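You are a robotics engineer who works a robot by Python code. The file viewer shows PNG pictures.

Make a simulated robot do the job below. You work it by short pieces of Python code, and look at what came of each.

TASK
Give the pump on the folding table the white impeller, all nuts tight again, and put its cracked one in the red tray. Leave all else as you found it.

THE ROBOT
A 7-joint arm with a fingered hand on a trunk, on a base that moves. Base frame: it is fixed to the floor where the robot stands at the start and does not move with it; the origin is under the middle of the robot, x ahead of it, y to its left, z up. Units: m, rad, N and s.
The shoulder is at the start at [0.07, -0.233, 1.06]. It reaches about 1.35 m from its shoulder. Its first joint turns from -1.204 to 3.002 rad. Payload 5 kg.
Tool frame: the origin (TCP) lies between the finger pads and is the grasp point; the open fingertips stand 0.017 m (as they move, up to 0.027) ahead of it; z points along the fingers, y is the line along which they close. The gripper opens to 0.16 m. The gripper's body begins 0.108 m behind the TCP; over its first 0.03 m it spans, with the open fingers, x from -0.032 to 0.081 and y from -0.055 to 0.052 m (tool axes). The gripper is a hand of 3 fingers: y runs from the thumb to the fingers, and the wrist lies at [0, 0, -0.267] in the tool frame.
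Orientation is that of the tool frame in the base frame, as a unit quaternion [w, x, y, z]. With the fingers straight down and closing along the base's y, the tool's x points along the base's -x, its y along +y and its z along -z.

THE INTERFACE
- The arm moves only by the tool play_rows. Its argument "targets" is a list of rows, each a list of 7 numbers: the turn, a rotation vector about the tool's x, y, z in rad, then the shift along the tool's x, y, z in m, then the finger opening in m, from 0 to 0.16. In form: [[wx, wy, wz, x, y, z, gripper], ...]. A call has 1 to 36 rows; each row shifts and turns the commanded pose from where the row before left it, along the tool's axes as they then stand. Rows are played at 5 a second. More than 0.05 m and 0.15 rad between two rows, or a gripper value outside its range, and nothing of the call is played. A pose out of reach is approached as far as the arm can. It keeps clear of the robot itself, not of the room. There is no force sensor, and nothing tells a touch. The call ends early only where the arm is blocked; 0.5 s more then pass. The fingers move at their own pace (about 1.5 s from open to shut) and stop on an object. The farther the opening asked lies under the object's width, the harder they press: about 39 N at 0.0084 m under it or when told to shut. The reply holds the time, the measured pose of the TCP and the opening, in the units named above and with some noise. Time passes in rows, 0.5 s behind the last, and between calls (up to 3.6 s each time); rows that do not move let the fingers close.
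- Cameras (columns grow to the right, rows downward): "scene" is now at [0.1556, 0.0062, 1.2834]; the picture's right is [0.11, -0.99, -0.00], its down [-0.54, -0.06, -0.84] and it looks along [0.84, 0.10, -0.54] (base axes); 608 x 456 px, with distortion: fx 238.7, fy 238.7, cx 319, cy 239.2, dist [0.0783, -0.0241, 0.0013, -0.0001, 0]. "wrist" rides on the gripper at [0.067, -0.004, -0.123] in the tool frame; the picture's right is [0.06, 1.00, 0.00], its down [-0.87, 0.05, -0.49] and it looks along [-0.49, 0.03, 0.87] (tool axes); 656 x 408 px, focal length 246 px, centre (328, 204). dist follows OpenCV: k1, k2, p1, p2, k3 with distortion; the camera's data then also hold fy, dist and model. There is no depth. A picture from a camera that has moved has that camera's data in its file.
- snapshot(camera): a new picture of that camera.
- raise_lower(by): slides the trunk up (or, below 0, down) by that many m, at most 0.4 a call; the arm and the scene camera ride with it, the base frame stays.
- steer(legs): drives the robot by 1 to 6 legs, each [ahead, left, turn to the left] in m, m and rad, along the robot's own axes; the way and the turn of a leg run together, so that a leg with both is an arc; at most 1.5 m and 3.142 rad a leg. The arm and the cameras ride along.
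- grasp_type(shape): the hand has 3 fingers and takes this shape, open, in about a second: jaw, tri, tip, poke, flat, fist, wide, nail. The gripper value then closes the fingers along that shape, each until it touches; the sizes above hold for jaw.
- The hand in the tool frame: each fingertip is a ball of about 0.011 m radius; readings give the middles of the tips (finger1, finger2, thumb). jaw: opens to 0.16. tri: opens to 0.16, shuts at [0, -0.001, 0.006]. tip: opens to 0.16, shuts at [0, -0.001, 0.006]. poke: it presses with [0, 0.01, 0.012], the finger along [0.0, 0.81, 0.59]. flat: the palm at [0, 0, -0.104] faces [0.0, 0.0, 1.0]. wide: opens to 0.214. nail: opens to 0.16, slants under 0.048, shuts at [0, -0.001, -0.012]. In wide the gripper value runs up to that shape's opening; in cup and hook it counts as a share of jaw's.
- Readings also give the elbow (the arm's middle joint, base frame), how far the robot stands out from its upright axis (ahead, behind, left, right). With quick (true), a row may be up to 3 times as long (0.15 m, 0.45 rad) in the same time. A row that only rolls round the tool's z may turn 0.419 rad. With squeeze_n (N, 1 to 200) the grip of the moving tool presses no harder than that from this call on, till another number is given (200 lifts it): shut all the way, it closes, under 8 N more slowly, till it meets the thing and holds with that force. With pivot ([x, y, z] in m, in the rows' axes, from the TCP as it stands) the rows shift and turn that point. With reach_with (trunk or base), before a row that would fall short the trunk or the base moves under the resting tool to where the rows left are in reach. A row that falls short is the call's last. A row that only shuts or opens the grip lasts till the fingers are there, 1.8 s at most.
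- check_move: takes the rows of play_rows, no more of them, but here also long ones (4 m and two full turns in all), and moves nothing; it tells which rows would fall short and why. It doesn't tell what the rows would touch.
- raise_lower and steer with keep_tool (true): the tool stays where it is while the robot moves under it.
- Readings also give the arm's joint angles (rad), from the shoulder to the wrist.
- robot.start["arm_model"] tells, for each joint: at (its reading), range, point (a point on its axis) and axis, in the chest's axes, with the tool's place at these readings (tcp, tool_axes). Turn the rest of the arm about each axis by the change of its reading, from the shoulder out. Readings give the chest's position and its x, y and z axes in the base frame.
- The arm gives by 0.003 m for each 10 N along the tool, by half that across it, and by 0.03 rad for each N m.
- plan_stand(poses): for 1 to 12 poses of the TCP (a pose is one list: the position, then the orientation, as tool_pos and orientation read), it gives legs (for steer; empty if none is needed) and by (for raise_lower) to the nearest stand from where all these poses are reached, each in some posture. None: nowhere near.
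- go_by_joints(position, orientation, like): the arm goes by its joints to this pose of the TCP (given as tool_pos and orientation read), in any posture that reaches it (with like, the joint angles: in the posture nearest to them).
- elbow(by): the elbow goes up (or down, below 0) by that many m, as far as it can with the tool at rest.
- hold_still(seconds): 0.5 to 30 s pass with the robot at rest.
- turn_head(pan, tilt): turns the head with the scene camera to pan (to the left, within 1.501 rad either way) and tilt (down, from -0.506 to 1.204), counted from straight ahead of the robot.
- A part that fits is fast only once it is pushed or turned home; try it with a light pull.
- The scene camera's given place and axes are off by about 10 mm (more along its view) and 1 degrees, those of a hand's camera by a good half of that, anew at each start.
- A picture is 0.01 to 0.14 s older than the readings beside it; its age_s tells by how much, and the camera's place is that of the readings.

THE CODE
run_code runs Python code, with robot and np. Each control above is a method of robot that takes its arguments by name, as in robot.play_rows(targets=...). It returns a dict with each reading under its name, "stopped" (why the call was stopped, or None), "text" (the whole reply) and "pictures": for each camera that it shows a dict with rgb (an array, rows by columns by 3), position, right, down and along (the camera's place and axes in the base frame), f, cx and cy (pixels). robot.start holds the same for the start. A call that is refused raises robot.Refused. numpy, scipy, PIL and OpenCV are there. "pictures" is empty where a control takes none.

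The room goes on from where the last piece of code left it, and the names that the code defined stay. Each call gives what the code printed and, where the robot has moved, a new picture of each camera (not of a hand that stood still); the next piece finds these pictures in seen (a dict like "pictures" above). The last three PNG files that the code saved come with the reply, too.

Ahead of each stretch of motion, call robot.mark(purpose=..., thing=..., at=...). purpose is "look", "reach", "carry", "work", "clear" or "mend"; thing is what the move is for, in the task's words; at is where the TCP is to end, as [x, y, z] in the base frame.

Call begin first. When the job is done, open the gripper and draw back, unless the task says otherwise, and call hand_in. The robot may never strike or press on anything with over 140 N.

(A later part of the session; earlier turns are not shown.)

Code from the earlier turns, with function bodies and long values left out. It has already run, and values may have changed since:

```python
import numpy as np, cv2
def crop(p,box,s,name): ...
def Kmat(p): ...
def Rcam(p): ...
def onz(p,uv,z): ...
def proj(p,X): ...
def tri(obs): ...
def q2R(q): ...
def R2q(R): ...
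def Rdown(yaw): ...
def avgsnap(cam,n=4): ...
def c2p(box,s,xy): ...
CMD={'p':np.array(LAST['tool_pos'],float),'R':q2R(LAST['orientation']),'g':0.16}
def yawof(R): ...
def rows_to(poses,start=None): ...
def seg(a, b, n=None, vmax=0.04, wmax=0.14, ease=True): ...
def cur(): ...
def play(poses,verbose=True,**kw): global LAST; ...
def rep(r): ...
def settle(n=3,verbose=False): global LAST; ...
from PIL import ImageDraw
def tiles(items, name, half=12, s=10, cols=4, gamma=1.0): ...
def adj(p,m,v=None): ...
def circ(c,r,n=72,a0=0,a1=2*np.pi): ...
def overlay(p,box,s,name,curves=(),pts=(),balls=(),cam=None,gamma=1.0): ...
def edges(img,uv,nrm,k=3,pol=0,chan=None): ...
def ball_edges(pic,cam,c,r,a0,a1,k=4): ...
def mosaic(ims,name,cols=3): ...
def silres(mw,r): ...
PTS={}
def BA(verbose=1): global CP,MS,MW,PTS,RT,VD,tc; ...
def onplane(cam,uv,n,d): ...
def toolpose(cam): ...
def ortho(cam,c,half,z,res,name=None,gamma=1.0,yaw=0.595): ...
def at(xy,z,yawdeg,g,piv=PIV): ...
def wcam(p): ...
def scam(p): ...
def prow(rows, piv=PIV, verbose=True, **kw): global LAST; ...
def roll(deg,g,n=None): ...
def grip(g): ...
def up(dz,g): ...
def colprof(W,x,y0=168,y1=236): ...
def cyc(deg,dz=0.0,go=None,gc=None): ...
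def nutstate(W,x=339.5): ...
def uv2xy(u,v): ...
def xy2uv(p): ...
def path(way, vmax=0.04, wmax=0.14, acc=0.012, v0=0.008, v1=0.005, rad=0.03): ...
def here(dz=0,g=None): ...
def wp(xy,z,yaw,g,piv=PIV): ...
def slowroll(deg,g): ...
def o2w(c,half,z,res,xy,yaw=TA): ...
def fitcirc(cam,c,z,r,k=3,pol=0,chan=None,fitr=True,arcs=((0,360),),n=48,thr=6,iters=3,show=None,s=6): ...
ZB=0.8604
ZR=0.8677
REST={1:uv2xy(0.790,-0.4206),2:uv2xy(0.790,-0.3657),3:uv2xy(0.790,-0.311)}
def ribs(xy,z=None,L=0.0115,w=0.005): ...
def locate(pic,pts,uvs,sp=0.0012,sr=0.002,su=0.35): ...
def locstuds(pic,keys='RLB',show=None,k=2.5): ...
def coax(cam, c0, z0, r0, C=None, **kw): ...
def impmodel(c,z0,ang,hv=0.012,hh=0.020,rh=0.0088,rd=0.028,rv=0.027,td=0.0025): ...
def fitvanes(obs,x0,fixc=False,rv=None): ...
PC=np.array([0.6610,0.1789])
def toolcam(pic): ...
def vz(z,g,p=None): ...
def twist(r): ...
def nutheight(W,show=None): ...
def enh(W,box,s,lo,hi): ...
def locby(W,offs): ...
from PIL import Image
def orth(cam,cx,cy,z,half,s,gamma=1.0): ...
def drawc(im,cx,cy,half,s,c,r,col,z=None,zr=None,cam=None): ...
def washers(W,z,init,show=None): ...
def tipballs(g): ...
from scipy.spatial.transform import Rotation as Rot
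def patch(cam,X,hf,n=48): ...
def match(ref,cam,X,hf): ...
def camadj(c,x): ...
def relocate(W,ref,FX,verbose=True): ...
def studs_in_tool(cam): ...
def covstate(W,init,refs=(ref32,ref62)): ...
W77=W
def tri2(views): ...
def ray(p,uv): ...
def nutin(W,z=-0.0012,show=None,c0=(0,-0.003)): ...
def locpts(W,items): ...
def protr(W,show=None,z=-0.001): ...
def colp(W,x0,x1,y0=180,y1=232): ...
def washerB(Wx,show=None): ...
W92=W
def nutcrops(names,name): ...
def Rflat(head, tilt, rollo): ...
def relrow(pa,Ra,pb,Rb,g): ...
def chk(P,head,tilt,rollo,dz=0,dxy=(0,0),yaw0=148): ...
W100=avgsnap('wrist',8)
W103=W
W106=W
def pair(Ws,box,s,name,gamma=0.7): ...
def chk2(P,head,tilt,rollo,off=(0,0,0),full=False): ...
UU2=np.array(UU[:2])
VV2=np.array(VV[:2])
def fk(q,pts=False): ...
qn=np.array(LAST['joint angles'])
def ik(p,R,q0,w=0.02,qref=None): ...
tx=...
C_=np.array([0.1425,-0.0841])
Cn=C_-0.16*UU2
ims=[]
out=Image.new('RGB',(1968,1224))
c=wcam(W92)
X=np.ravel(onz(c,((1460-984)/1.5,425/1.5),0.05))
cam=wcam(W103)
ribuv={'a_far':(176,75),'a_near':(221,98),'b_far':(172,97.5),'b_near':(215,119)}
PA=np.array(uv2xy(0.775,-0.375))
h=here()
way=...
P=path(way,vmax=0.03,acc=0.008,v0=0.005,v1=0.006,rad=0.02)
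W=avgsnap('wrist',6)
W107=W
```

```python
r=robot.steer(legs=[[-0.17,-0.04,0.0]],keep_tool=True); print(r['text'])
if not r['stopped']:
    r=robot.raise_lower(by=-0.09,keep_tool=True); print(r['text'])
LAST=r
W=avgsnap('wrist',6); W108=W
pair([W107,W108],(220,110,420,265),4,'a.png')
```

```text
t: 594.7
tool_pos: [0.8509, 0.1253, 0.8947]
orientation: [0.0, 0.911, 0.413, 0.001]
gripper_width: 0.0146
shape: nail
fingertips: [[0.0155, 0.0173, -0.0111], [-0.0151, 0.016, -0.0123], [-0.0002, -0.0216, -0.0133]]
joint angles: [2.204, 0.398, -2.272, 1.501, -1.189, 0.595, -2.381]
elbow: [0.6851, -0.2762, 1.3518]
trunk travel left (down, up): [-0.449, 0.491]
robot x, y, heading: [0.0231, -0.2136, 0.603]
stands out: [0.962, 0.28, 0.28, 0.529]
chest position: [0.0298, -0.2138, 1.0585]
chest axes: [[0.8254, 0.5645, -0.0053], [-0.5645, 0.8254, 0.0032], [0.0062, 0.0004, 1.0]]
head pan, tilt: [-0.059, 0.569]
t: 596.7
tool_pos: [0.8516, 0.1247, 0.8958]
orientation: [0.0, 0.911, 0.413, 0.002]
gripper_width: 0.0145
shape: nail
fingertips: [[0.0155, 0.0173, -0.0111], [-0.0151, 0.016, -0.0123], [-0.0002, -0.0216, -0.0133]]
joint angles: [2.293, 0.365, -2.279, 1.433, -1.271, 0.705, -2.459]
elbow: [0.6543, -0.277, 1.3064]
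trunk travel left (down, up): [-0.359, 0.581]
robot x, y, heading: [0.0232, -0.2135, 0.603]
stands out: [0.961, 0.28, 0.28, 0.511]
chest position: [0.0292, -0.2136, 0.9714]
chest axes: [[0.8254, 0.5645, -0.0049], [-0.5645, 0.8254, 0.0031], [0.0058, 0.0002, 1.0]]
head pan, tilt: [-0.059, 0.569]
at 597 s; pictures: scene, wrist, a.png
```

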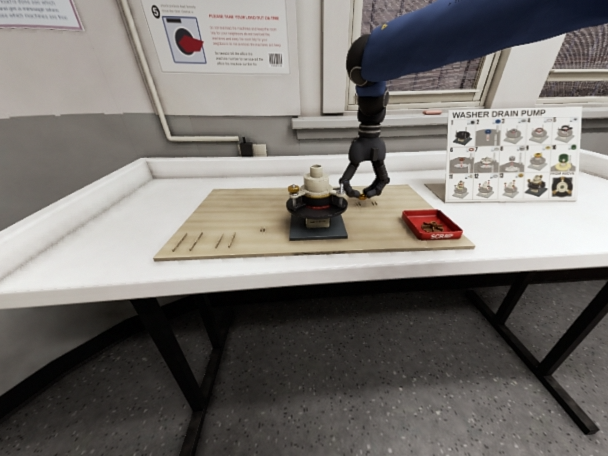

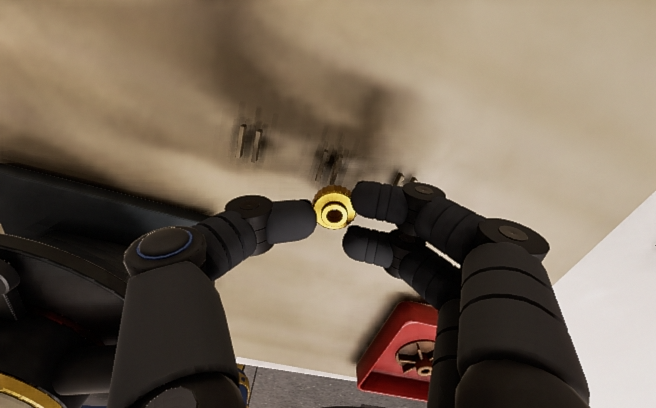

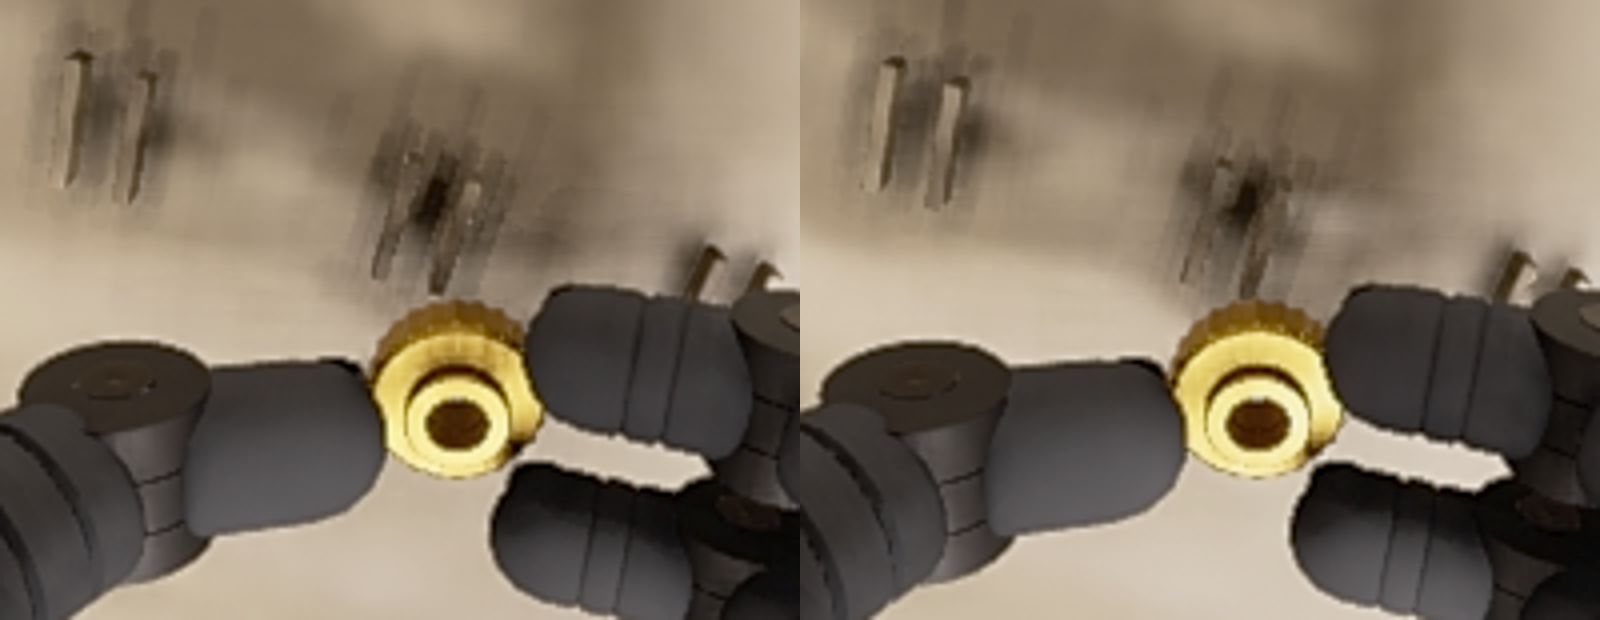

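```python
Cp=np.array(LAST['chest position']); CR=np.array(LAST['chest axes']).T
t=toolcam(W108)
def onx(cam,uv,x):
    o,d=ray(cam,uv); return (o+d*(x-o[0])/d[0])*np.array([1,-1,-1])
print('thumb knuckle',onx(t,(164,243),0.018),'thumb joint',onx(t,(249,205),0.015),'finger knuckle',onx(t,(512,232),0.031),'finger joint',onx(t,(424,190),0.028))
# tray corners
c=wcam(W100); 
for uv in ((412,38),(508,102)): print('tray',xy2uv(np.ravel(onz(c,uv,0.884))[:2]))
def cyl(c,hw,r,n=16):
    a=np.linspace(0,2*np.pi,n,endpoint=False)
    return np.vstack([np.c_[np.full(n,c[0]+s*hw),c[1]+r*np.cos(a),c[2]+r*np.sin(a)] for s in (-1,1)])
def caps(a,b,r):
    a=np.array(a);b=np.array(b); d=np.random.RandomState(0).randn(200,3); d/=np.linalg.norm(d,axis=1)[:,None]
    return np.vstack([a+(b-a)*s+r*d for s in np.linspace(0,1,6)])
def handpts(dg=0.0):
    H={}
    H['f2tip']=caps((-0.015,0.016+dg,-0.012),(-0.015,0.044+dg,-0.014),0.011)
    H['f2joint']=cyl((-0.015,0.044+dg,-0.014),0.0135,0.011)
    H['f2knuckle']=cyl((-0.015,0.065+dg,-0.04),0.0165,0.0135)
    H['fprox']=np.vstack([caps((s*0.015,0.065+dg,-0.04),(s*0.015,0.04,-0.11),0.016) for s in (-1,1)])
    H['ttip']=caps((0,-0.022-dg,-0.013),(0,-0.05-dg,-0.012),0.0115)
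    H['tjoint']=cyl((0,-0.05-dg,-0.012),0.0155,0.0115)
    H['tknuckle']=cyl((0,-0.068-dg,-0.04),0.018,0.0145)
    H['tprox']=caps((0,-0.068-dg,-0.04),(0,-0.04,-0.11),0.018)
    g=np.array([[x,y,z] for x in (-0.035,0,0.035) for y in np.linspace(-0.057,0.057,5) for z in np.linspace(-0.167,-0.10,6)]); H['palm']=g
    H['wrist']=caps((0,0,-0.18),(0,0,-0.27),0.047)
    return H
def boxd(P,lo,hi): return np.linalg.norm(np.maximum(0,np.maximum(np.array(lo)-P,P-np.array(hi))),axis=1).min()
PCu=np.array(xy2uv(PC))
def clear(p,R,dg=0.0):
    out={}
    for k,X in handpts(dg).items():
        Y=p+X@R.T; U=np.c_[Y[:,:2]@UU2,Y[:,:2]@VV2,Y[:,2]]
        rad=np.linalg.norm(U[:,:2]-PCu,axis=1)
        d={'board':(U[:,2]-ZB).min(),'pump':np.hypot(np.maximum(0,rad-0.083),np.maximum(0,np.maximum(0.915-U[:,2],U[:,2]-1.0))).min(),'plate':boxd(U,(0.573,-0.298,0.8),(0.724,-0.147,0.8746)),'tray':boxd(U,(0.54,-0.60,0.8),(0.705,-0.466,0.886)),'rest1':boxd(U,(0.777,-0.428,0.8),(0.799,-0.413,ZR)),'rest2':boxd(U,(0.777,-0.372,0.8),(0.799,-0.358,ZR)),'rest3':boxd(U,(0.777,-0.317,0.8),(0.799,-0.302,ZR))}
        for o,v in d.items():
            if o not in out or v<out[o][0]: out[o]=(v,k)
    return {o:(round(v*1000,1),k) for o,(v,k) in out.items()}
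def endpose(head,tilt,rollo,overlap=0.0025,dz=0.0):
    R=Rflat(head,tilt,rollo); dn=R.T@np.array([0,0,-1.]); rd=np.r_[dn[:2]/np.linalg.norm(dn[:2]),0]
    corner=np.array([0.0006,0.0002,0.0062])+0.0138*rd
    tgt=np.r_[uv2xy(0.7772+overlap,-0.365),ZR-0.0005+dz]
    return tgt-R@corner,R
for head in (34,38,42):
    for tilt,rollo in ((80,-7),(84,-7),(84,-9)):
        p,R=endpose(head,tilt,rollo); print(head,tilt,rollo,np.round(p,4),clear(p,R,0.005))
```

```text
thumb knuckle [ 0.018  -0.0633 -0.0606] thumb joint [ 0.015  -0.0431 -0.0253] finger knuckle [ 0.031   0.0596 -0.0602] finger joint [ 0.028   0.0416 -0.0235]
tray [ 0.6837 -0.4696]
tray [ 0.558 -0.475]
34 80 -7 [0.8471 0.1327 0.8813] {'board': (np.float64(-2.8), 'palm'), 'pump': (np.float64(0.0), 'palm'), 'plate': (np.float64(0.0), 'tknuckle'), 'tray': (np.float64(23.4), 'fprox'), 'rest1': (np.float64(7.2), 'f2tip'), 'rest2': (np.float64(11.2), 'f2tip'), 'rest3': (np.float64(5.4), 'tjoint')}
34 84 -7 [0.8463 0.1322 0.881 ] {'board': (np.float64(-10.4), 'palm'), 'pump': (np.float64(0.0), 'palm'), 'plate': (np.float64(0.0), 'tknuckle'), 'tray': (np.float64(23.0), 'fprox'), 'rest1': (np.float64(7.1), 'f2tip'), 'rest2': (np.float64(11.3), 'f2tip'), 'rest3': (np.float64(4.8), 'tjoint')}
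34 84 -9 [0.8463 0.1322 0.881 ] {'board': (np.float64(-12.2), 'palm'), 'pump': (np.float64(0.0), 'palm'), 'plate': (np.float64(0.0), 'tknuckle'), 'tray': (np.float64(22.9), 'fprox'), 'rest1': (np.float64(7.3), 'f2joint'), 'rest2': (np.float64(11.6), 'f2tip'), 'rest3': (np.float64(4.7), 'ttip')}
38 80 -7 [0.8472 0.1325 0.8813] {'board': (np.float64(-2.8), 'palm'), 'pump': (np.float64(7.4), 'palm'), 'plate': (np.float64(0.0), 'tknuckle'), 'tray': (np.float64(21.8), 'fprox'), 'rest1': (np.float64(4.4), 'f2tip'), 'rest2': (np.float64(11.0), 'f2tip'), 'rest3': (np.float64(8.8), 'ttip')}
38 84 -7 [0.8464 0.1319 0.881 ] {'board': (np.float64(-10.4), 'palm'), 'pump': (np.float64(7.6), 'palm'), 'plate': (np.float64(0.0), 'tknuckle'), 'tray': (np.float64(21.4), 'fprox'), 'rest1': (np.float64(3.8), 'f2joint'), 'rest2': (np.float64(11.0), 'f2tip'), 'rest3': (np.float64(8.5), 'tjoint')}
38 84 -9 [0.8465 0.1319 0.881 ] {'board': (np.float64(-12.2), 'palm'), 'pump': (np.float64(6.7), 'palm'), 'plate': (np.float64(0.0), 'tknuckle'), 'tray': (np.float64(21.3), 'fprox'), 'rest1': (np.float64(3.6), 'f2joint'), 'rest2': (np.float64(11.3), 'f2tip'), 'rest3': (np.float64(8.2), 'ttip')}
42 80 -7 [0.8474 0.1323 0.8813] {'board': (np.float64(-2.8), 'palm'), 'pump': (np.float64(15.5), 'palm'), 'plate': (np.float64(0.0), 'tknuckle'), 'tray': (np.float64(17.0), 'palm'), 'rest1': (np.float64(0.7), 'f2joint'), 'rest2': (np.float64(10.8), 'f2tip'), 'rest3': (np.float64(11.9), 'ttip')}
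42 84 -7 [0.8467 0.1316 0.881 ] {'board': (np.float64(-10.4), 'palm'), 'pump': (np.float64(15.6), 'palm'), 'plate': (np.float64(0.0), 'tknuckle'), 'tray': (np.float64(17.0), 'palm'), 'rest1': (np.float64(0.2), 'f2joint'), 'rest2': (np.float64(10.8), 'f2tip'), 'rest3': (np.float64(12.0), 'ttip')}
42 84 -9 [0.8467 0.1316 0.881 ] {'board': (np.float64(-12.2), 'palm'), 'pump': (np.float64(14.7), 'palm'), 'plate': (np.float64(0.0), 'tknuckle'), 'tray': (np.float64(16.0), 'palm'), 'rest1': (np.float64(0.0), 'f2joint'), 'rest2': (np.float64(11.2), 'f2tip'), 'rest3': (np.float64(11.5), 'ttip')}
at 597 s; pictures: none, as the robot has not moved
```

```python
def handpts(dg=0.0):
    H={}
    H['f2tip']=caps((-0.015,0.016+dg,-0.012),(-0.015,0.042+dg,-0.022),0.011)
    H['f2nail']=np.array([[-0.015+s*0.007,0.008+dg,0.001] for s in (-1,1)])
    H['f2joint']=cyl((-0.015,0.042+dg,-0.022),0.0135,0.0115)
    H['f2mid']=caps((-0.015,0.042+dg,-0.022),(-0.015,0.060+dg,-0.058),0.013)
    H['f2knuckle']=cyl((-0.015,0.060+dg,-0.058),0.0165,0.0135)
    H['fprox']=np.vstack([caps((s*0.015,0.060+dg,-0.058),(s*0.015,0.04,-0.11),0.015) for s in (-1,1)])
    H['ttip']=caps((0,-0.022-dg,-0.013),(0,-0.044-dg,-0.024),0.0115)
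    H['tjoint']=cyl((0,-0.044-dg,-0.024),0.0155,0.0115)
    H['tmid']=caps((0,-0.044-dg,-0.024),(0,-0.064-dg,-0.059),0.014)
    H['tknuckle']=cyl((0,-0.064-dg,-0.059),0.018,0.0155)
    H['tprox']=caps((0,-0.064-dg,-0.059),(0,-0.04,-0.11),0.016)
    H['palm']=np.array([[x,y,z] for x in (-0.033,0,0.033) for y in np.linspace(-0.055,0.052,5) for z in np.linspace(-0.167,-0.104,6)])
    H['wrist']=caps((0,0,-0.18),(0,0,-0.27),0.047)
    return H
for head in (42,46,50):
    for tilt,rollo in ((76,-6),(79,-3),(79,-6)):
        p,R=endpose(head,tilt,rollo); print(head,tilt,rollo,{k:(float(v[0]),v[1]) for k,v in clear(p,R,0.004).items()})
p0_,R0_,_=cur()
def chk3(head,tilt,rollo):
    p,R=endpose(head,tilt,rollo)
    poses=[(p+[0,0,0.02],Rflat(head,25,rollo)),(p+[0,0,0.02],Rflat(head,50,rollo)),(p+[0,0,0.015],R),(p,R)]
    rows=[];pa,Ra=p0_,R0_
    for pb,Rb in poses:
        rows.append(relrow(pa,Ra,pb,Rb,0.0)); pa,Ra=pb,Rb
    return robot.check_move(targets=rows)['text'].split('\n')[0][:140]
for head in (42,46,50):
    for tilt in (79,86): print(head,tilt,chk3(head,tilt,-4))
```

```text
42 76 -6 {'board': (0.6, 'f2joint'), 'pump': (9.9, 'tknuckle'), 'plate': (0.0, 'tknuckle'), 'tray': (19.2, 'fprox'), 'rest1': (7.0, 'f2mid'), 'rest2': (8.2, 'f2nail'), 'rest3': (20.2, 'ttip')}
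42 79 -3 {'board': (-2.7, 'f2joint'), 'pump': (9.5, 'tknuckle'), 'plate': (0.0, 'tknuckle'), 'tray': (18.6, 'fprox'), 'rest1': (6.2, 'f2mid'), 'rest2': (7.1, 'f2nail'), 'rest3': (20.9, 'ttip')}
42 79 -6 {'board': (-0.5, 'f2joint'), 'pump': (12.3, 'tknuckle'), 'plate': (0.0, 'tknuckle'), 'tray': (18.3, 'fprox'), 'rest1': (6.8, 'f2mid'), 'rest2': (8.1, 'f2nail'), 'rest3': (20.4, 'ttip')}
46 76 -6 {'board': (0.6, 'f2joint'), 'pump': (11.4, 'tknuckle'), 'plate': (1.1, 'tknuckle'), 'tray': (15.0, 'palm'), 'rest1': (4.7, 'f2mid'), 'rest2': (8.3, 'f2nail'), 'rest3': (22.6, 'ttip')}
46 79 -3 {'board': (-2.7, 'f2joint'), 'pump': (10.9, 'tknuckle'), 'plate': (0.0, 'tknuckle'), 'tray': (12.9, 'palm'), 'rest1': (3.4, 'f2mid'), 'rest2': (7.2, 'f2nail'), 'rest3': (23.2, 'ttip')}
46 79 -6 {'board': (-0.5, 'f2joint'), 'pump': (13.6, 'tknuckle'), 'plate': (1.1, 'tknuckle'), 'tray': (11.5, 'palm'), 'rest1': (4.3, 'f2mid'), 'rest2': (8.2, 'f2nail'), 'rest3': (22.8, 'ttip')}
50 76 -6 {'board': (0.6, 'f2joint'), 'pump': (13.1, 'tknuckle'), 'plate': (6.6, 'tknuckle'), 'tray': (7.7, 'palm'), 'rest1': (1.2, 'f2mid'), 'rest2': (8.4, 'f2nail'), 'rest3': (25.1, 'ttip')}
50 79 -3 {'board': (-2.7, 'f2joint'), 'pump': (12.7, 'tknuckle'), 'plate': (5.1, 'tknuckle'), 'tray': (2.1, 'palm'), 'rest1': (1.2, 'f2mid'), 'rest2': (7.3, 'f2nail'), 'rest3': (25.6, 'ttip')}
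50 79 -6 {'board': (-0.5, 'f2joint'), 'pump': (15.3, 'tknuckle'), 'plate': (6.2, 'tprox'), 'tray': (0.8, 'palm'), 'rest1': (0.9, 'f2mid'), 'rest2': (8.3, 'f2nail'), 'rest3': (25.3, 'ttip')}
42 79 every row is in reach
42 86 every row is in reach
46 79 every row is in reach
46 86 every row is in reach
50 79 every row is in reach
50 86 every row is in reach
at 597 s; pictures: scene, wrist
```

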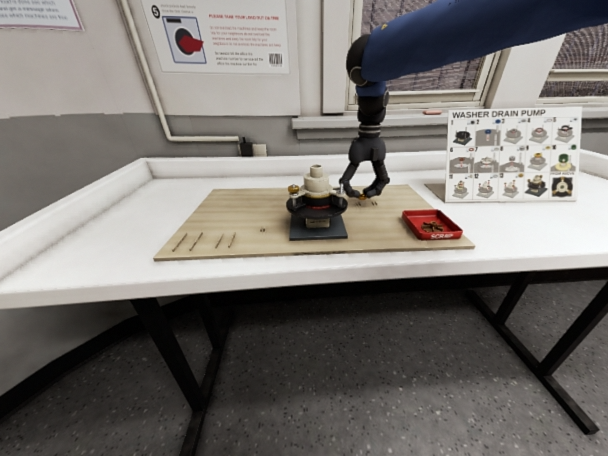

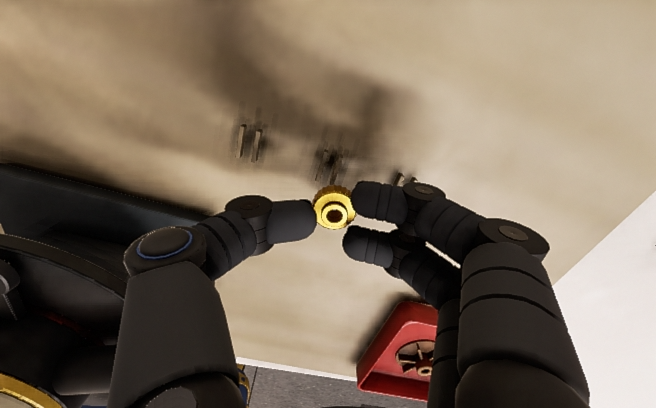

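```python
c=wcam(W100)
for uv in ((230+440/8,150/8),(230+598/8,243/8),(230+410/8,235/8),(230+562/8,333/8),(230+283/8,585/8),(230+423/8,667/8),(230+255/8,660/8),(230+395/8,743/8)):
    print(np.round(xy2uv(np.ravel(onz(c,(uv[0]-0.5,uv[1]-0.5),ZR))[:2]),4),end=' ')
c=wcam(W77); print()
for uv in ((362,135),(372,140),(358,100),(570,146)): print('tray',np.round(xy2uv(np.ravel(onz(c,uv,0.884))[:2]),4))
def endpose(head,tilt,rollo,overlap=0.0025,dz=0.0,v=-0.4205):
    R=Rflat(head,tilt,rollo); dn=R.T@np.array([0,0,-1.]); rd=np.r_[dn[:2]/np.linalg.norm(dn[:2]),0]
    corner=np.array([0.0006,0.0002,0.0062])+0.0138*rd
    tgt=np.r_[uv2xy(0.7772+overlap,v),ZR-0.0005+dz]
    return tgt-R@corner,R
def clear(p,R,dg=0.0):
    out={}
    for k,X in handpts(dg).items():
        Y=p+X@R.T; U=np.c_[Y[:,:2]@UU2,Y[:,:2]@VV2,Y[:,2]]
        rad=np.linalg.norm(U[:,:2]-PCu,axis=1)
        d={'board':(U[:,2]-ZB).min(),'pump':np.hypot(np.maximum(0,rad-0.083),np.maximum(0,np.maximum(0.915-U[:,2],U[:,2]-1.0))).min(),'plate':boxd(U,(0.573,-0.298,0.8),(0.724,-0.147,0.8746)),'tray':boxd(U,(0.54,-0.60,0.8),(0.688,-0.467,0.886)),'rest1':boxd(U,(0.777,-0.428,0.8),(0.799,-0.413,ZR)),'rest2':boxd(U,(0.777,-0.372,0.8),(0.799,-0.358,ZR))}
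        for o,v in d.items():
            if o not in out or v<out[o][0]: out[o]=(v,k)
    return {o:(float(round(v*1000,1)),k) for o,(v,k) in out.items()}
for head in (18,22,26,30):
    for tilt,rollo in ((77,-8),(80,-8)):
        p,R=endpose(head,tilt,rollo); print(head,tilt,rollo,clear(p,R,0.004),chk3(head,tilt,rollo)[:60])
```

```text
[ 0.8003 -0.424 ] [ 0.7791 -0.4251] [ 0.8001 -0.4142] [ 0.7788 -0.4144] [ 0.7992 -0.3701] [ 0.7785 -0.3704] [ 0.799  -0.3597] [ 0.778  -0.3596] 
tray [ 0.6829 -0.4731]
tray [ 0.6765 -0.4705]
tray [ 0.6875 -0.4922]
tray [ 0.5563 -0.4739]
18 77 -8 {'board': (1.0, 'f2tip'), 'pump': (14.1, 'palm'), 'plate': (26.5, 'palm'), 'tray': (0.0, 'f2knuckle'), 'rest1': (9.2, 'f2nail'), 'rest2': (2.8, 'tmid')} every row is in reach
18 80 -8 {'board': (-0.8, 'palm'), 'pump': (13.3, 'palm'), 'plate': (25.9, 'palm'), 'tray': (0.0, 'f2knuckle'), 'rest1': (9.0, 'f2nail'), 'rest2': (2.1, 'tmid')} every row is in reach
22 77 -8 {'board': (1.0, 'f2tip'), 'pump': (24.4, 'palm'), 'plate': (29.7, 'tprox'), 'tray': (0.0, 'fprox'), 'rest1': (8.9, 'f2nail'), 'rest2': (5.7, 'tmid')} every row is in reach
22 80 -8 {'board': (-0.8, 'palm'), 'pump': (24.1, 'palm'), 'plate': (28.6, 'tprox'), 'tray': (0.0, 'fprox'), 'rest1': (8.7, 'f2nail'), 'rest2': (5.5, 'tmid')} every row is in reach
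26 77 -8 {'board': (1.0, 'f2tip'), 'pump': (35.4, 'palm'), 'plate': (32.4, 'tprox'), 'tray': (0.0, 'fprox'), 'rest1': (8.6, 'f2nail'), 'rest2': (8.6, 'tmid')} every row is in reach
26 80 -8 {'board': (-0.8, 'palm'), 'pump': (35.6, 'palm'), 'plate': (31.8, 'tprox'), 'tray': (0.0, 'fprox'), 'rest1': (8.5, 'f2nail'), 'rest2': (8.2, 'tmid')} every row is in reach
30 77 -8 {'board': (1.0, 'f2tip'), 'pump': (46.1, 'palm'), 'plate': (36.2, 'tprox'), 'tray': (0.0, 'fprox'), 'rest1': (8.4, 'f2nail'), 'rest2': (11.4, 'tmid')} every row is in reach
30 80 -8 {'board': (-0.8, 'palm'), 'pump': (46.2, 'palm'), 'plate': (35.8, 'tprox'), 'tray': (0.0, 'fprox'), 'rest1': (8.3, 'f2nail'), 'rest2': (11.2, 'tmid')} every row is in reach
at 597 s; pictures: scene, wrist
```

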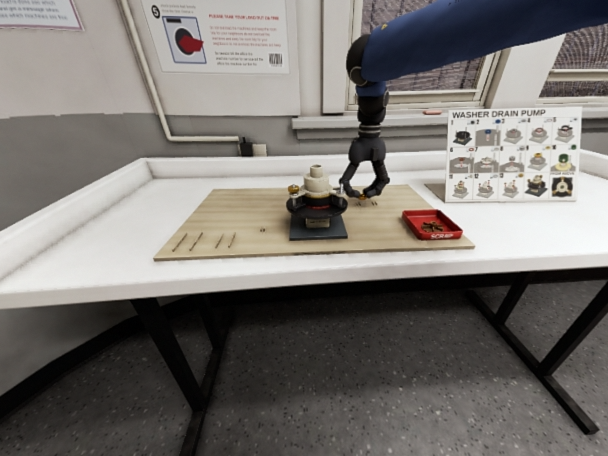

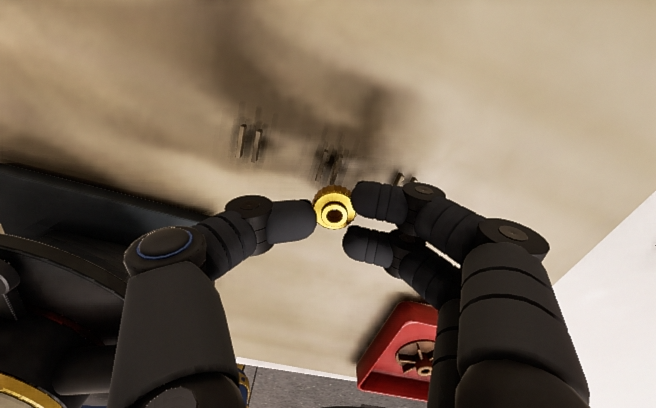

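```python
best=[]
for head in (44,46,48,50):
    for tilt in (78,80):
        for rollo in (-2,-5,-8):
            for dz in (0.003,0.005,0.007,0.009):
                p,R=endpose(head,tilt,rollo,overlap=0.003,dz=dz,v=-0.3655)
                cl=clear(p,R,0.009); m=min(v[0] for k,v in cl.items())
                best.append((dz,-m,head,tilt,rollo,cl))
for dz in (0.003,0.005,0.007,0.009):
    for b in sorted([b for b in best if b[0]==dz],key=lambda b:b[1])[:2]: print(b)
```

```text
(0.003, -0.7, 48, 78, -8, {'board': (3.9, 'tjoint'), 'pump': (11.4, 'tknuckle'), 'plate': (0.7, 'tknuckle'), 'tray': (10.1, 'palm'), 'rest1': (0.9, 'f2joint'), 'rest2': (14.2, 'f2nail')})
(0.003, -0.6, 48, 80, -8, {'board': (2.2, 'palm'), 'pump': (13.5, 'tknuckle'), 'plate': (0.6, 'tknuckle'), 'tray': (6.1, 'palm'), 'rest1': (0.7, 'f2joint'), 'rest2': (14.2, 'f2nail')})
(0.005, -1.3, 46, 78, -2, {'board': (2.1, 'f2joint'), 'pump': (4.3, 'tknuckle'), 'plate': (1.3, 'tknuckle'), 'tray': (14.7, 'palm'), 'rest1': (4.5, 'f2tip'), 'rest2': (12.1, 'f2nail')})
(0.005, -1.3, 48, 78, -2, {'board': (2.1, 'f2joint'), 'pump': (5.2, 'tknuckle'), 'plate': (1.3, 'tknuckle'), 'tray': (9.7, 'palm'), 'rest1': (2.7, 'f2joint'), 'rest2': (12.2, 'f2nail')})
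(0.007, -3.1, 46, 78, -2, {'board': (4.1, 'f2joint'), 'pump': (4.3, 'tknuckle'), 'plate': (3.1, 'tknuckle'), 'tray': (15.5, 'palm'), 'rest1': (4.7, 'f2joint'), 'rest2': (12.1, 'f2nail')})
(0.007, -2.8, 44, 78, -2, {'board': (4.1, 'f2joint'), 'pump': (3.7, 'tknuckle'), 'plate': (2.8, 'tknuckle'), 'tray': (20.6, 'palm'), 'rest1': (6.7, 'f2joint'), 'rest2': (12.0, 'f2nail')})
(0.009, -4.3, 46, 78, -2, {'board': (6.1, 'f2joint'), 'pump': (4.3, 'tknuckle'), 'plate': (5.0, 'tknuckle'), 'tray': (16.4, 'palm'), 'rest1': (4.7, 'f2joint'), 'rest2': (12.2, 'f2nail')})
(0.009, -3.7, 44, 78, -2, {'board': (6.1, 'f2joint'), 'pump': (3.7, 'tknuckle'), 'plate': (4.8, 'tknuckle'), 'tray': (21.4, 'palm'), 'rest1': (6.7, 'f2joint'), 'rest2': (12.1, 'f2nail')})
at 597 s; pictures: none, as the robot has not moved
```

```python
def clear(p,R,dg=0.0):
    out={}
    for k,X in handpts(dg).items():
        Y=p+X@R.T; U=np.c_[Y[:,:2]@UU2,Y[:,:2]@VV2,Y[:,2]]
        rad=np.linalg.norm(U[:,:2]-PCu,axis=1)
        d={'board':(U[:,2]-ZB).min(),'pump':np.hypot(np.maximum(0,rad-0.083),np.maximum(0,np.maximum(0.915-U[:,2],U[:,2]-1.0))).min(),'plate':boxd(U,(0.573,-0.298,0.8),(0.724,-0.147,0.8746)),'tray':boxd(U,(0.54,-0.60,0.8),(0.688,-0.467,0.886)),'rests':min(boxd(U,(0.777,v-0.0075,0.8),(0.801,v+0.0075,ZR)) for v in (-0.42,-0.365,-0.31))}
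        for o,v in d.items():
            if o not in out or v<out[o][0]: out[o]=(v,k)
    return {o:(float(round(v*1000,1)),k) for o,(v,k) in out.items()}
for uv in ((0.885,-0.385),(0.895,-0.39),(0.87,-0.39)):
  for tilt in (77,):
    R=Rflat(34,tilt,-8); p=np.r_[uv2xy(*uv),0.8825]; print(uv,tilt,clear(p,R,0.008))
print('board back edge',xy2uv(PTS['bBR'][:2]),xy2uv(PTS['bBL'][:2]))
PT=np.array(uv2xy(0.888,-0.388))
from scipy.spatial.transform import Slerp
def sm(s): return s*s*(3-2*s)
N=18; poses=[]
pa=cur()[0]
for i in range(1,N+1):
    s=sm(i/N); s2=sm(min(1,i/(0.8*N)))
    p=np.r_[pa[:2]+(PT-pa[:2])*s2,pa[2]+(0.897-pa[2])*s+0.008*np.sin(np.pi*s)]
    poses.append((p,Rflat(42-8*s2,77*s,-7-s),0.0))
for p,R,g in poses[2::3]: print(np.round(xy2uv(p[:2]),3),round(p[2],3),clear(p,R))
rows=rows_to(poses); print(np.abs(np.array(rows)).max(0)); print(robot.check_move(targets=rows)['text'])
```

```text
(0.885, -0.385) 77 {'board': (2.5, 'tjoint'), 'pump': (32.7, 'wrist'), 'plate': (37.1, 'palm'), 'tray': (39.8, 'palm'), 'rests': (3.0, 'palm')}
(0.895, -0.39) 77 {'board': (2.5, 'tjoint'), 'pump': (37.6, 'wrist'), 'plate': (42.3, 'palm'), 'tray': (41.7, 'wrist'), 'rests': (2.5, 'palm')}
(0.87, -0.39) 77 {'board': (2.5, 'tjoint'), 'pump': (37.6, 'wrist'), 'plate': (41.9, 'palm'), 'tray': (26.8, 'palm'), 'rests': (0.3, 'tknuckle')}
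board back edge [ 0.9724 -0.5981] [0.962  0.1614]
[ 0.788 -0.376] 0.897 {'board': (33.5, 'f2nail'), 'pump': (44.5, 'tknuckle'), 'plate': (59.2, 'tjoint'), 'tray': (92.8, 'f2joint'), 'rests': (30.7, 'ttip')}
[ 0.818 -0.38 ] 0.901 {'board': (32.9, 'f2nail'), 'pump': (59.8, 'palm'), 'plate': (78.5, 'tknuckle'), 'tray': (111.2, 'f2knuckle'), 'rests': (32.2, 'f2tip')}
[ 0.852 -0.384] 0.904 {'board': (29.9, 'f2nail'), 'pump': (53.0, 'palm'), 'plate': (88.9, 'tknuckle'), 'tray': (119.0, 'palm'), 'rests': (41.2, 'f2joint')}
[ 0.88  -0.387] 0.902 {'board': (24.0, 'f2nail'), 'pump': (45.3, 'wrist'), 'plate': (78.6, 'palm'), 'tray': (95.3, 'palm'), 'rests': (43.6, 'tknuckle')}
[ 0.888 -0.388] 0.899 {'board': (18.4, 'f2nail'), 'pump': (35.6, 'wrist'), 'plate': (53.5, 'palm'), 'tray': (58.6, 'palm'), 'rests': (29.2, 'tknuckle')}
[ 0.888 -0.388] 0.897 {'board': (16.0, 'f2tip'), 'pump': (35.6, 'wrist'), 'plate': (43.9, 'palm'), 'tray': (45.7, 'palm'), 'rests': (17.0, 'palm')}
[0.0232 0.1095 0.0119 0.0109 0.0037 0.007  0.    ]
every row is in reach
fingertips at the last pose, as now bent (base frame): [[0.955, 0.16, 0.916], [0.95, 0.154, 0.887], [0.928, 0.188, 0.897]]
at 597 s; pictures: scene, wrist
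```

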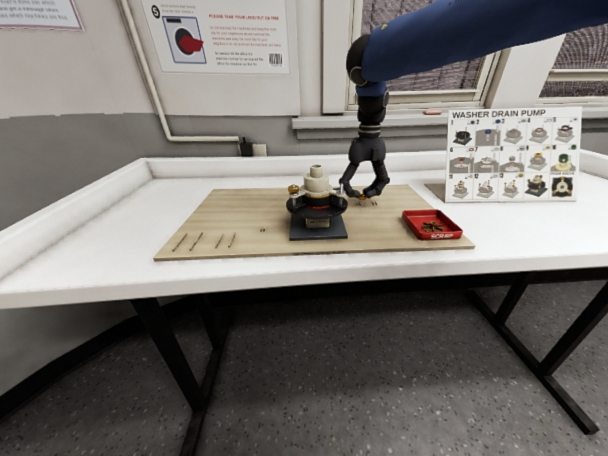

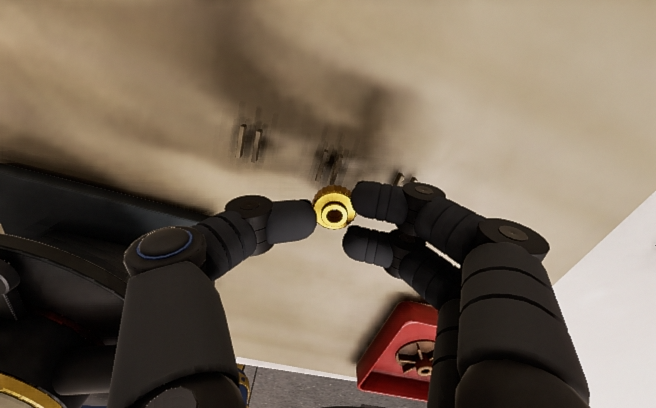

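```python
robot.mark(purpose='mend',thing='fallen brass cover nut',at=[float(PT[0]),float(PT[1]),0.882])
r=robot.play_rows(targets=rows,squeeze_n=5); LAST=r
CMD['p']=poses[-1][0].copy(); CMD['R']=poses[-1][1].copy(); CMD['g']=0.0
print(r['text'])
def perr(r):
    return np.round((np.array(r['tool_pos'])-CMD['p'])*1000,1),np.round(Rot.from_matrix(q2R(r['orientation'])@CMD['R'].T).as_rotvec()*1000)
print(perr(r))
W=avgsnap('wrist',8); W109=W
pair([W108,W109],(293,165,383,265),8,'a.png')
S=avgsnap('scene',8); crop(S,(290,130,470,260),7,'b.png')
```

```text
t: 601.4
tool_pos: [0.9512, 0.1768, 0.8983]
orientation: [-0.138, 0.731, 0.278, 0.608]
gripper_width: 0.0147
shape: nail
fingertips: [[0.015, 0.0182, -0.0117], [-0.0142, 0.0158, -0.0119], [-0.0001, -0.021, -0.0137]]
joint angles: [2.096, 0.716, -2.182, 1.977, -0.527, -0.969, -2.374]
elbow: [0.7371, -0.4295, 1.1714]
joints allow a turn about the tool's z of: [6.283, -0.873]
trunk travel left (down, up): [-0.359, 0.581]
robot x, y, heading: [0.0232, -0.2135, 0.603]
stands out: [0.993, 0.28, 0.28, 0.68]
chest position: [0.031, -0.2152, 0.97]
chest axes: [[0.8254, 0.5645, -0.0045], [-0.5645, 0.8254, 0.004], [0.006, -0.0008, 1.0]]
head pan, tilt: [-0.059, 0.569]
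(array([-1.7,  0.4,  1.3]), array([ 1., -2., -7.]))
at 601 s; pictures: scene, wrist, a.png, b.png
```

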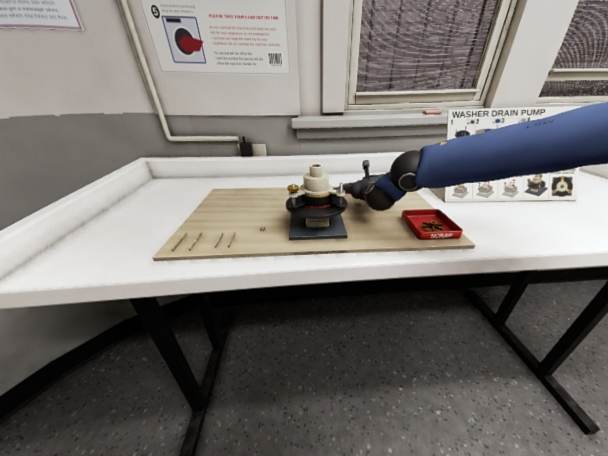

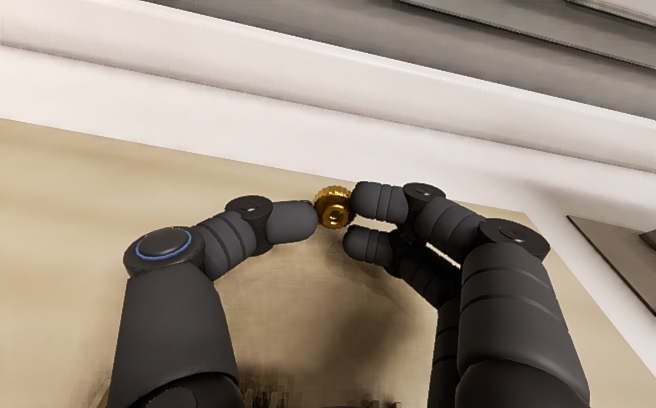

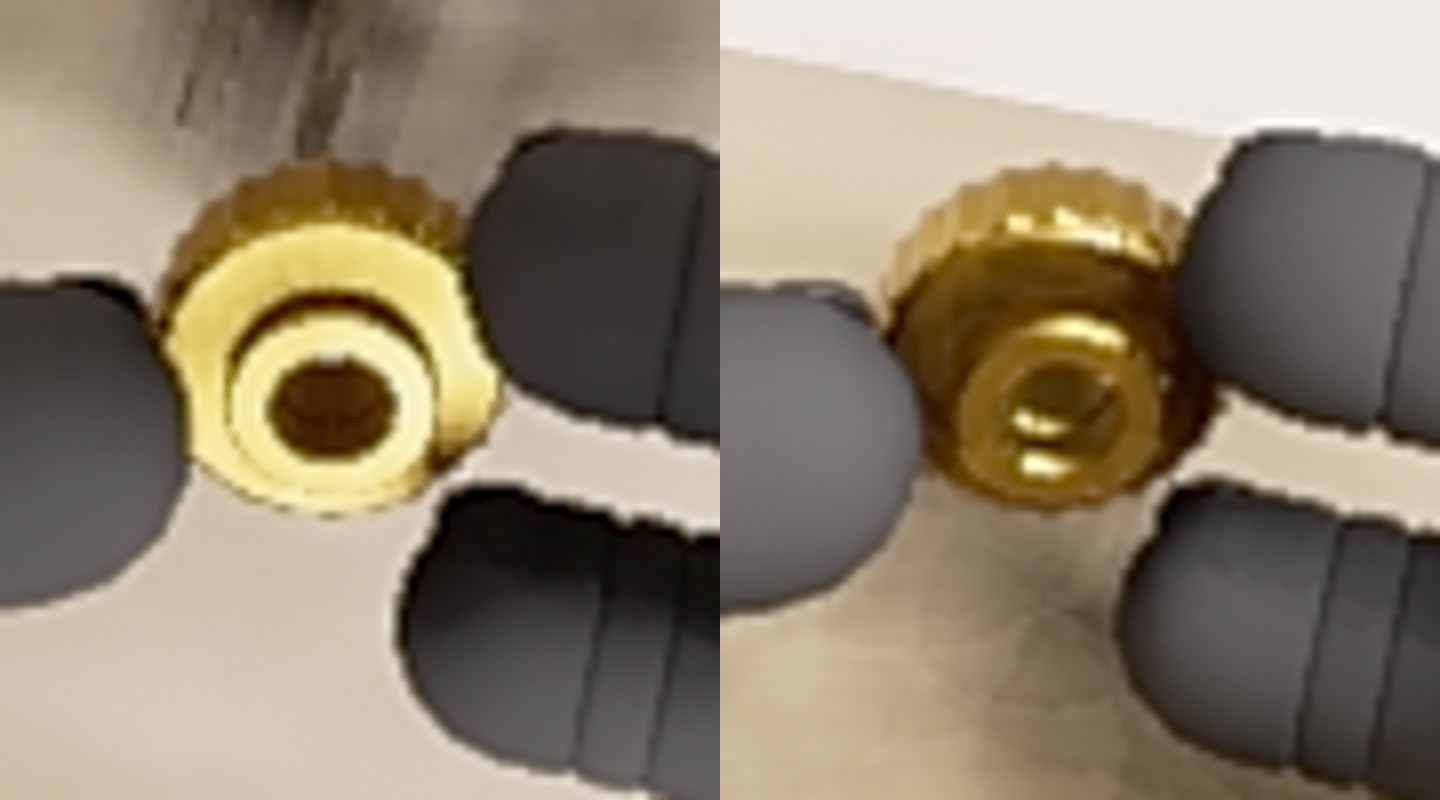

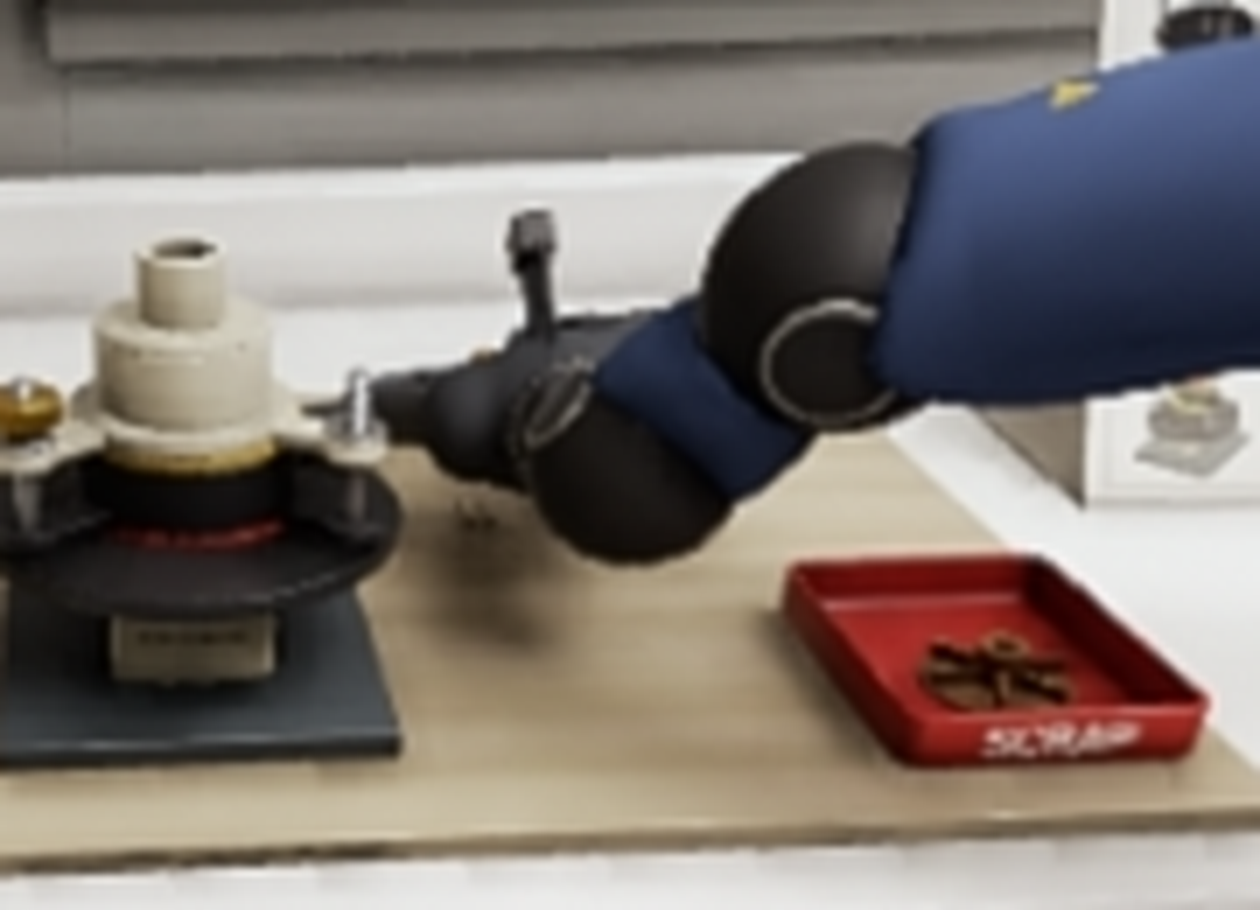

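```python
import inspect
W=avgsnap('wrist');S=avgsnap('scene')
crop(W,(0,0,656,408),2,'w.png');crop(S,(0,0,608,456),2,'s.png')
p0,R0,g0=cur()
for z in (0.897,0.889,0.885,0.883,0.8825,0.881):
    p=p0.copy();p[2]=z
    print(z,clear(p,R0),clear(p,R0,0.009))
print(LAST['text'])
```

```text
0.897 {'board': (16.0, 'f2tip'), 'pump': (35.6, 'wrist'), 'plate': (43.9, 'palm'), 'tray': (45.7, 'palm'), 'rests': (17.0, 'palm')} {'board': (16.9, 'tjoint'), 'pump': (35.6, 'wrist'), 'plate': (43.9, 'palm'), 'tray': (45.7, 'palm'), 'rests': (17.0, 'palm')}
0.889 {'board': (8.0, 'f2tip'), 'pump': (35.6, 'wrist'), 'plate': (41.3, 'palm'), 'tray': (42.1, 'palm'), 'rests': (9.0, 'palm')} {'board': (8.9, 'tjoint'), 'pump': (35.6, 'wrist'), 'plate': (41.3, 'palm'), 'tray': (42.1, 'palm'), 'rests': (9.0, 'palm')}
0.885 {'board': (4.0, 'f2tip'), 'pump': (35.6, 'wrist'), 'plate': (40.6, 'palm'), 'tray': (40.8, 'palm'), 'rests': (5.0, 'palm')} {'board': (4.9, 'tjoint'), 'pump': (35.6, 'wrist'), 'plate': (40.6, 'palm'), 'tray': (40.8, 'palm'), 'rests': (5.0, 'palm')}
0.883 {'board': (2.0, 'f2tip'), 'pump': (35.6, 'wrist'), 'plate': (40.3, 'palm'), 'tray': (40.3, 'palm'), 'rests': (3.0, 'palm')} {'board': (2.9, 'tjoint'), 'pump': (35.6, 'wrist'), 'plate': (40.3, 'palm'), 'tray': (40.3, 'palm'), 'rests': (3.0, 'palm')}
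0.8825 {'board': (1.5, 'f2tip'), 'pump': (35.6, 'wrist'), 'plate': (40.3, 'palm'), 'tray': (40.2, 'palm'), 'rests': (2.5, 'palm')} {'board': (2.4, 'tjoint'), 'pump': (35.6, 'wrist'), 'plate': (40.3, 'palm'), 'tray': (40.2, 'palm'), 'rests': (2.5, 'palm')}
0.881 {'board': (0.0, 'f2tip'), 'pump': (35.6, 'wrist'), 'plate': (40.1, 'palm'), 'tray': (39.9, 'palm'), 'rests': (1.0, 'palm')} {'board': (0.9, 'tjoint'), 'pump': (35.6, 'wrist'), 'plate': (40.1, 'palm'), 'tray': (39.9, 'palm'), 'rests': (1.0, 'palm')}
t: 601.4
tool_pos: [0.9512, 0.1768, 0.8983]
orientation: [-0.138, 0.731, 0.278, 0.608]
gripper_width: 0.0147
shape: nail
fingertips: [[0.015, 0.0182, -0.0117], [-0.0142, 0.0158, -0.0119], [-0.0001, -0.021, -0.0137]]
joint angles: [2.096, 0.716, -2.182, 1.977, -0.527, -0.969, -2.374]
elbow: [0.7371, -0.4295, 1.1714]
joints allow a turn about the tool's z of: [6.283, -0.873]
trunk travel left (down, up): [-0.359, 0.581]
robot x, y, heading: [0.0232, -0.2135, 0.603]
stands out: [0.993, 0.28, 0.28, 0.68]
chest position: [0.031, -0.2152, 0.97]
chest axes: [[0.8254, 0.5645, -0.0045], [-0.5645, 0.8254, 0.004], [0.006, -0.0008, 1.0]]
head pan, tilt: [-0.059, 0.569]
at 601 s; pictures: w.png, s.png
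```

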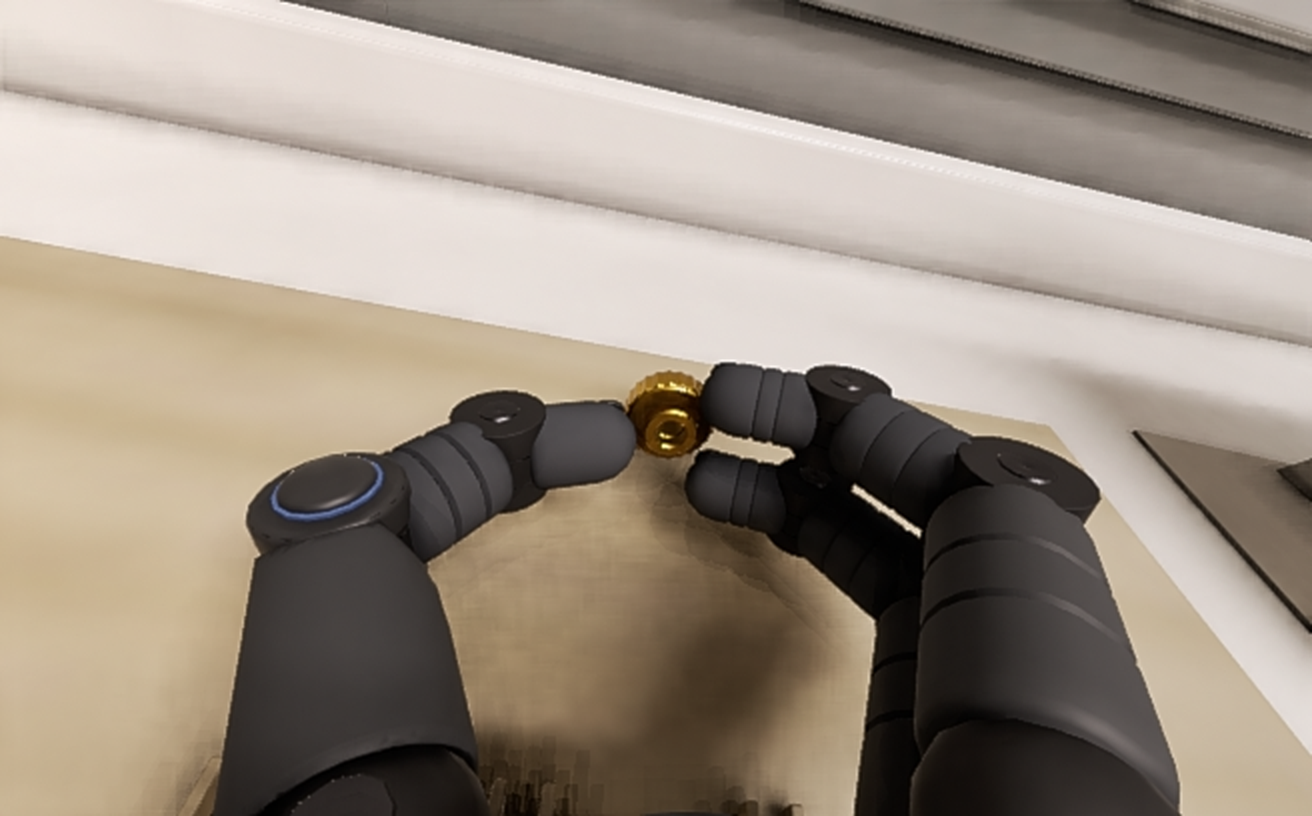

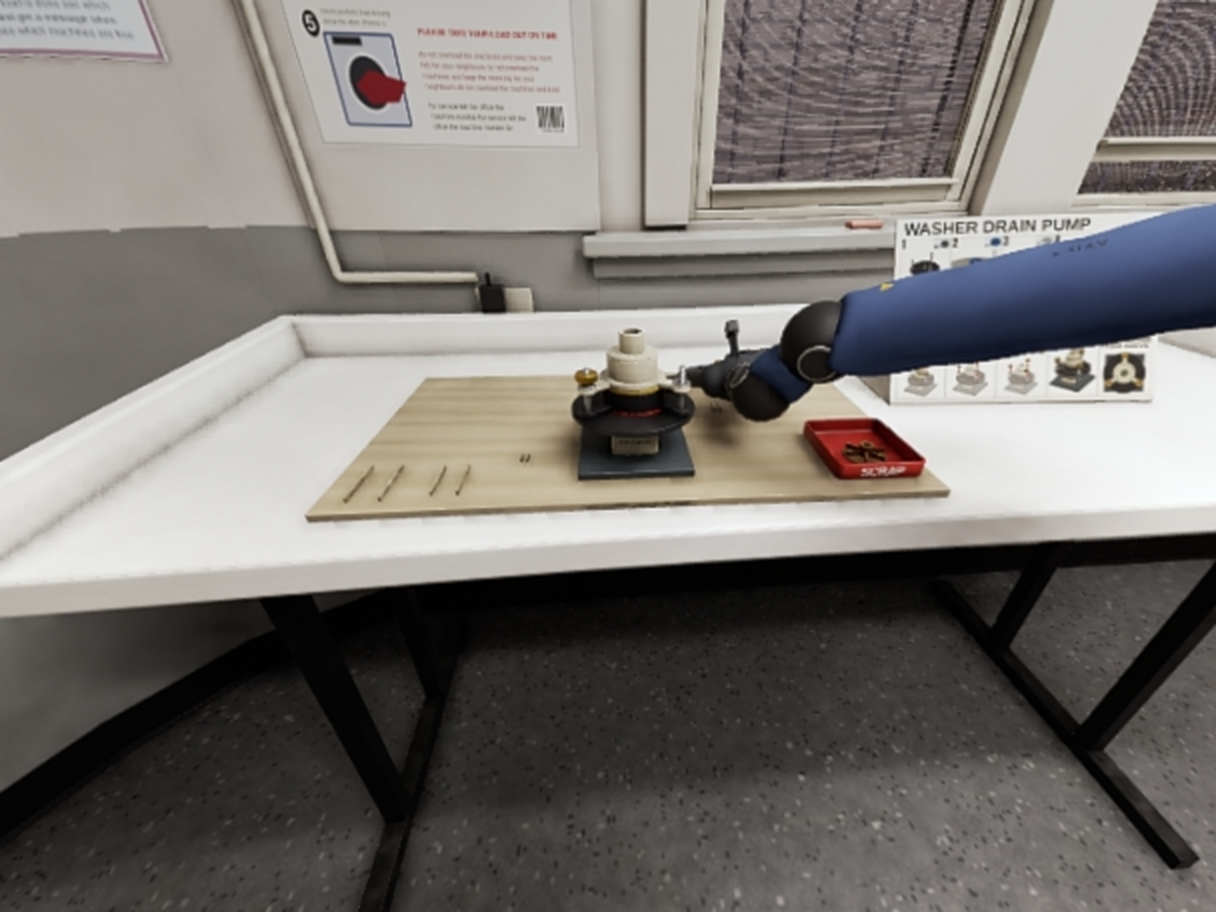

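```python
t=toolcam(W)
for z in (0.0075,0.006,0.004):
    print(z,onz(t,(334,214),z))
crop(W,(290,165,390,265),9,'w.png')
```

```text
0.0075 [ 0.0016 -0.0002  0.0075]
0.006 [ 0.0007 -0.0003  0.006 ]
0.004 [-0.0006 -0.0004  0.004 ]
at 601 s; pictures: w.png
```

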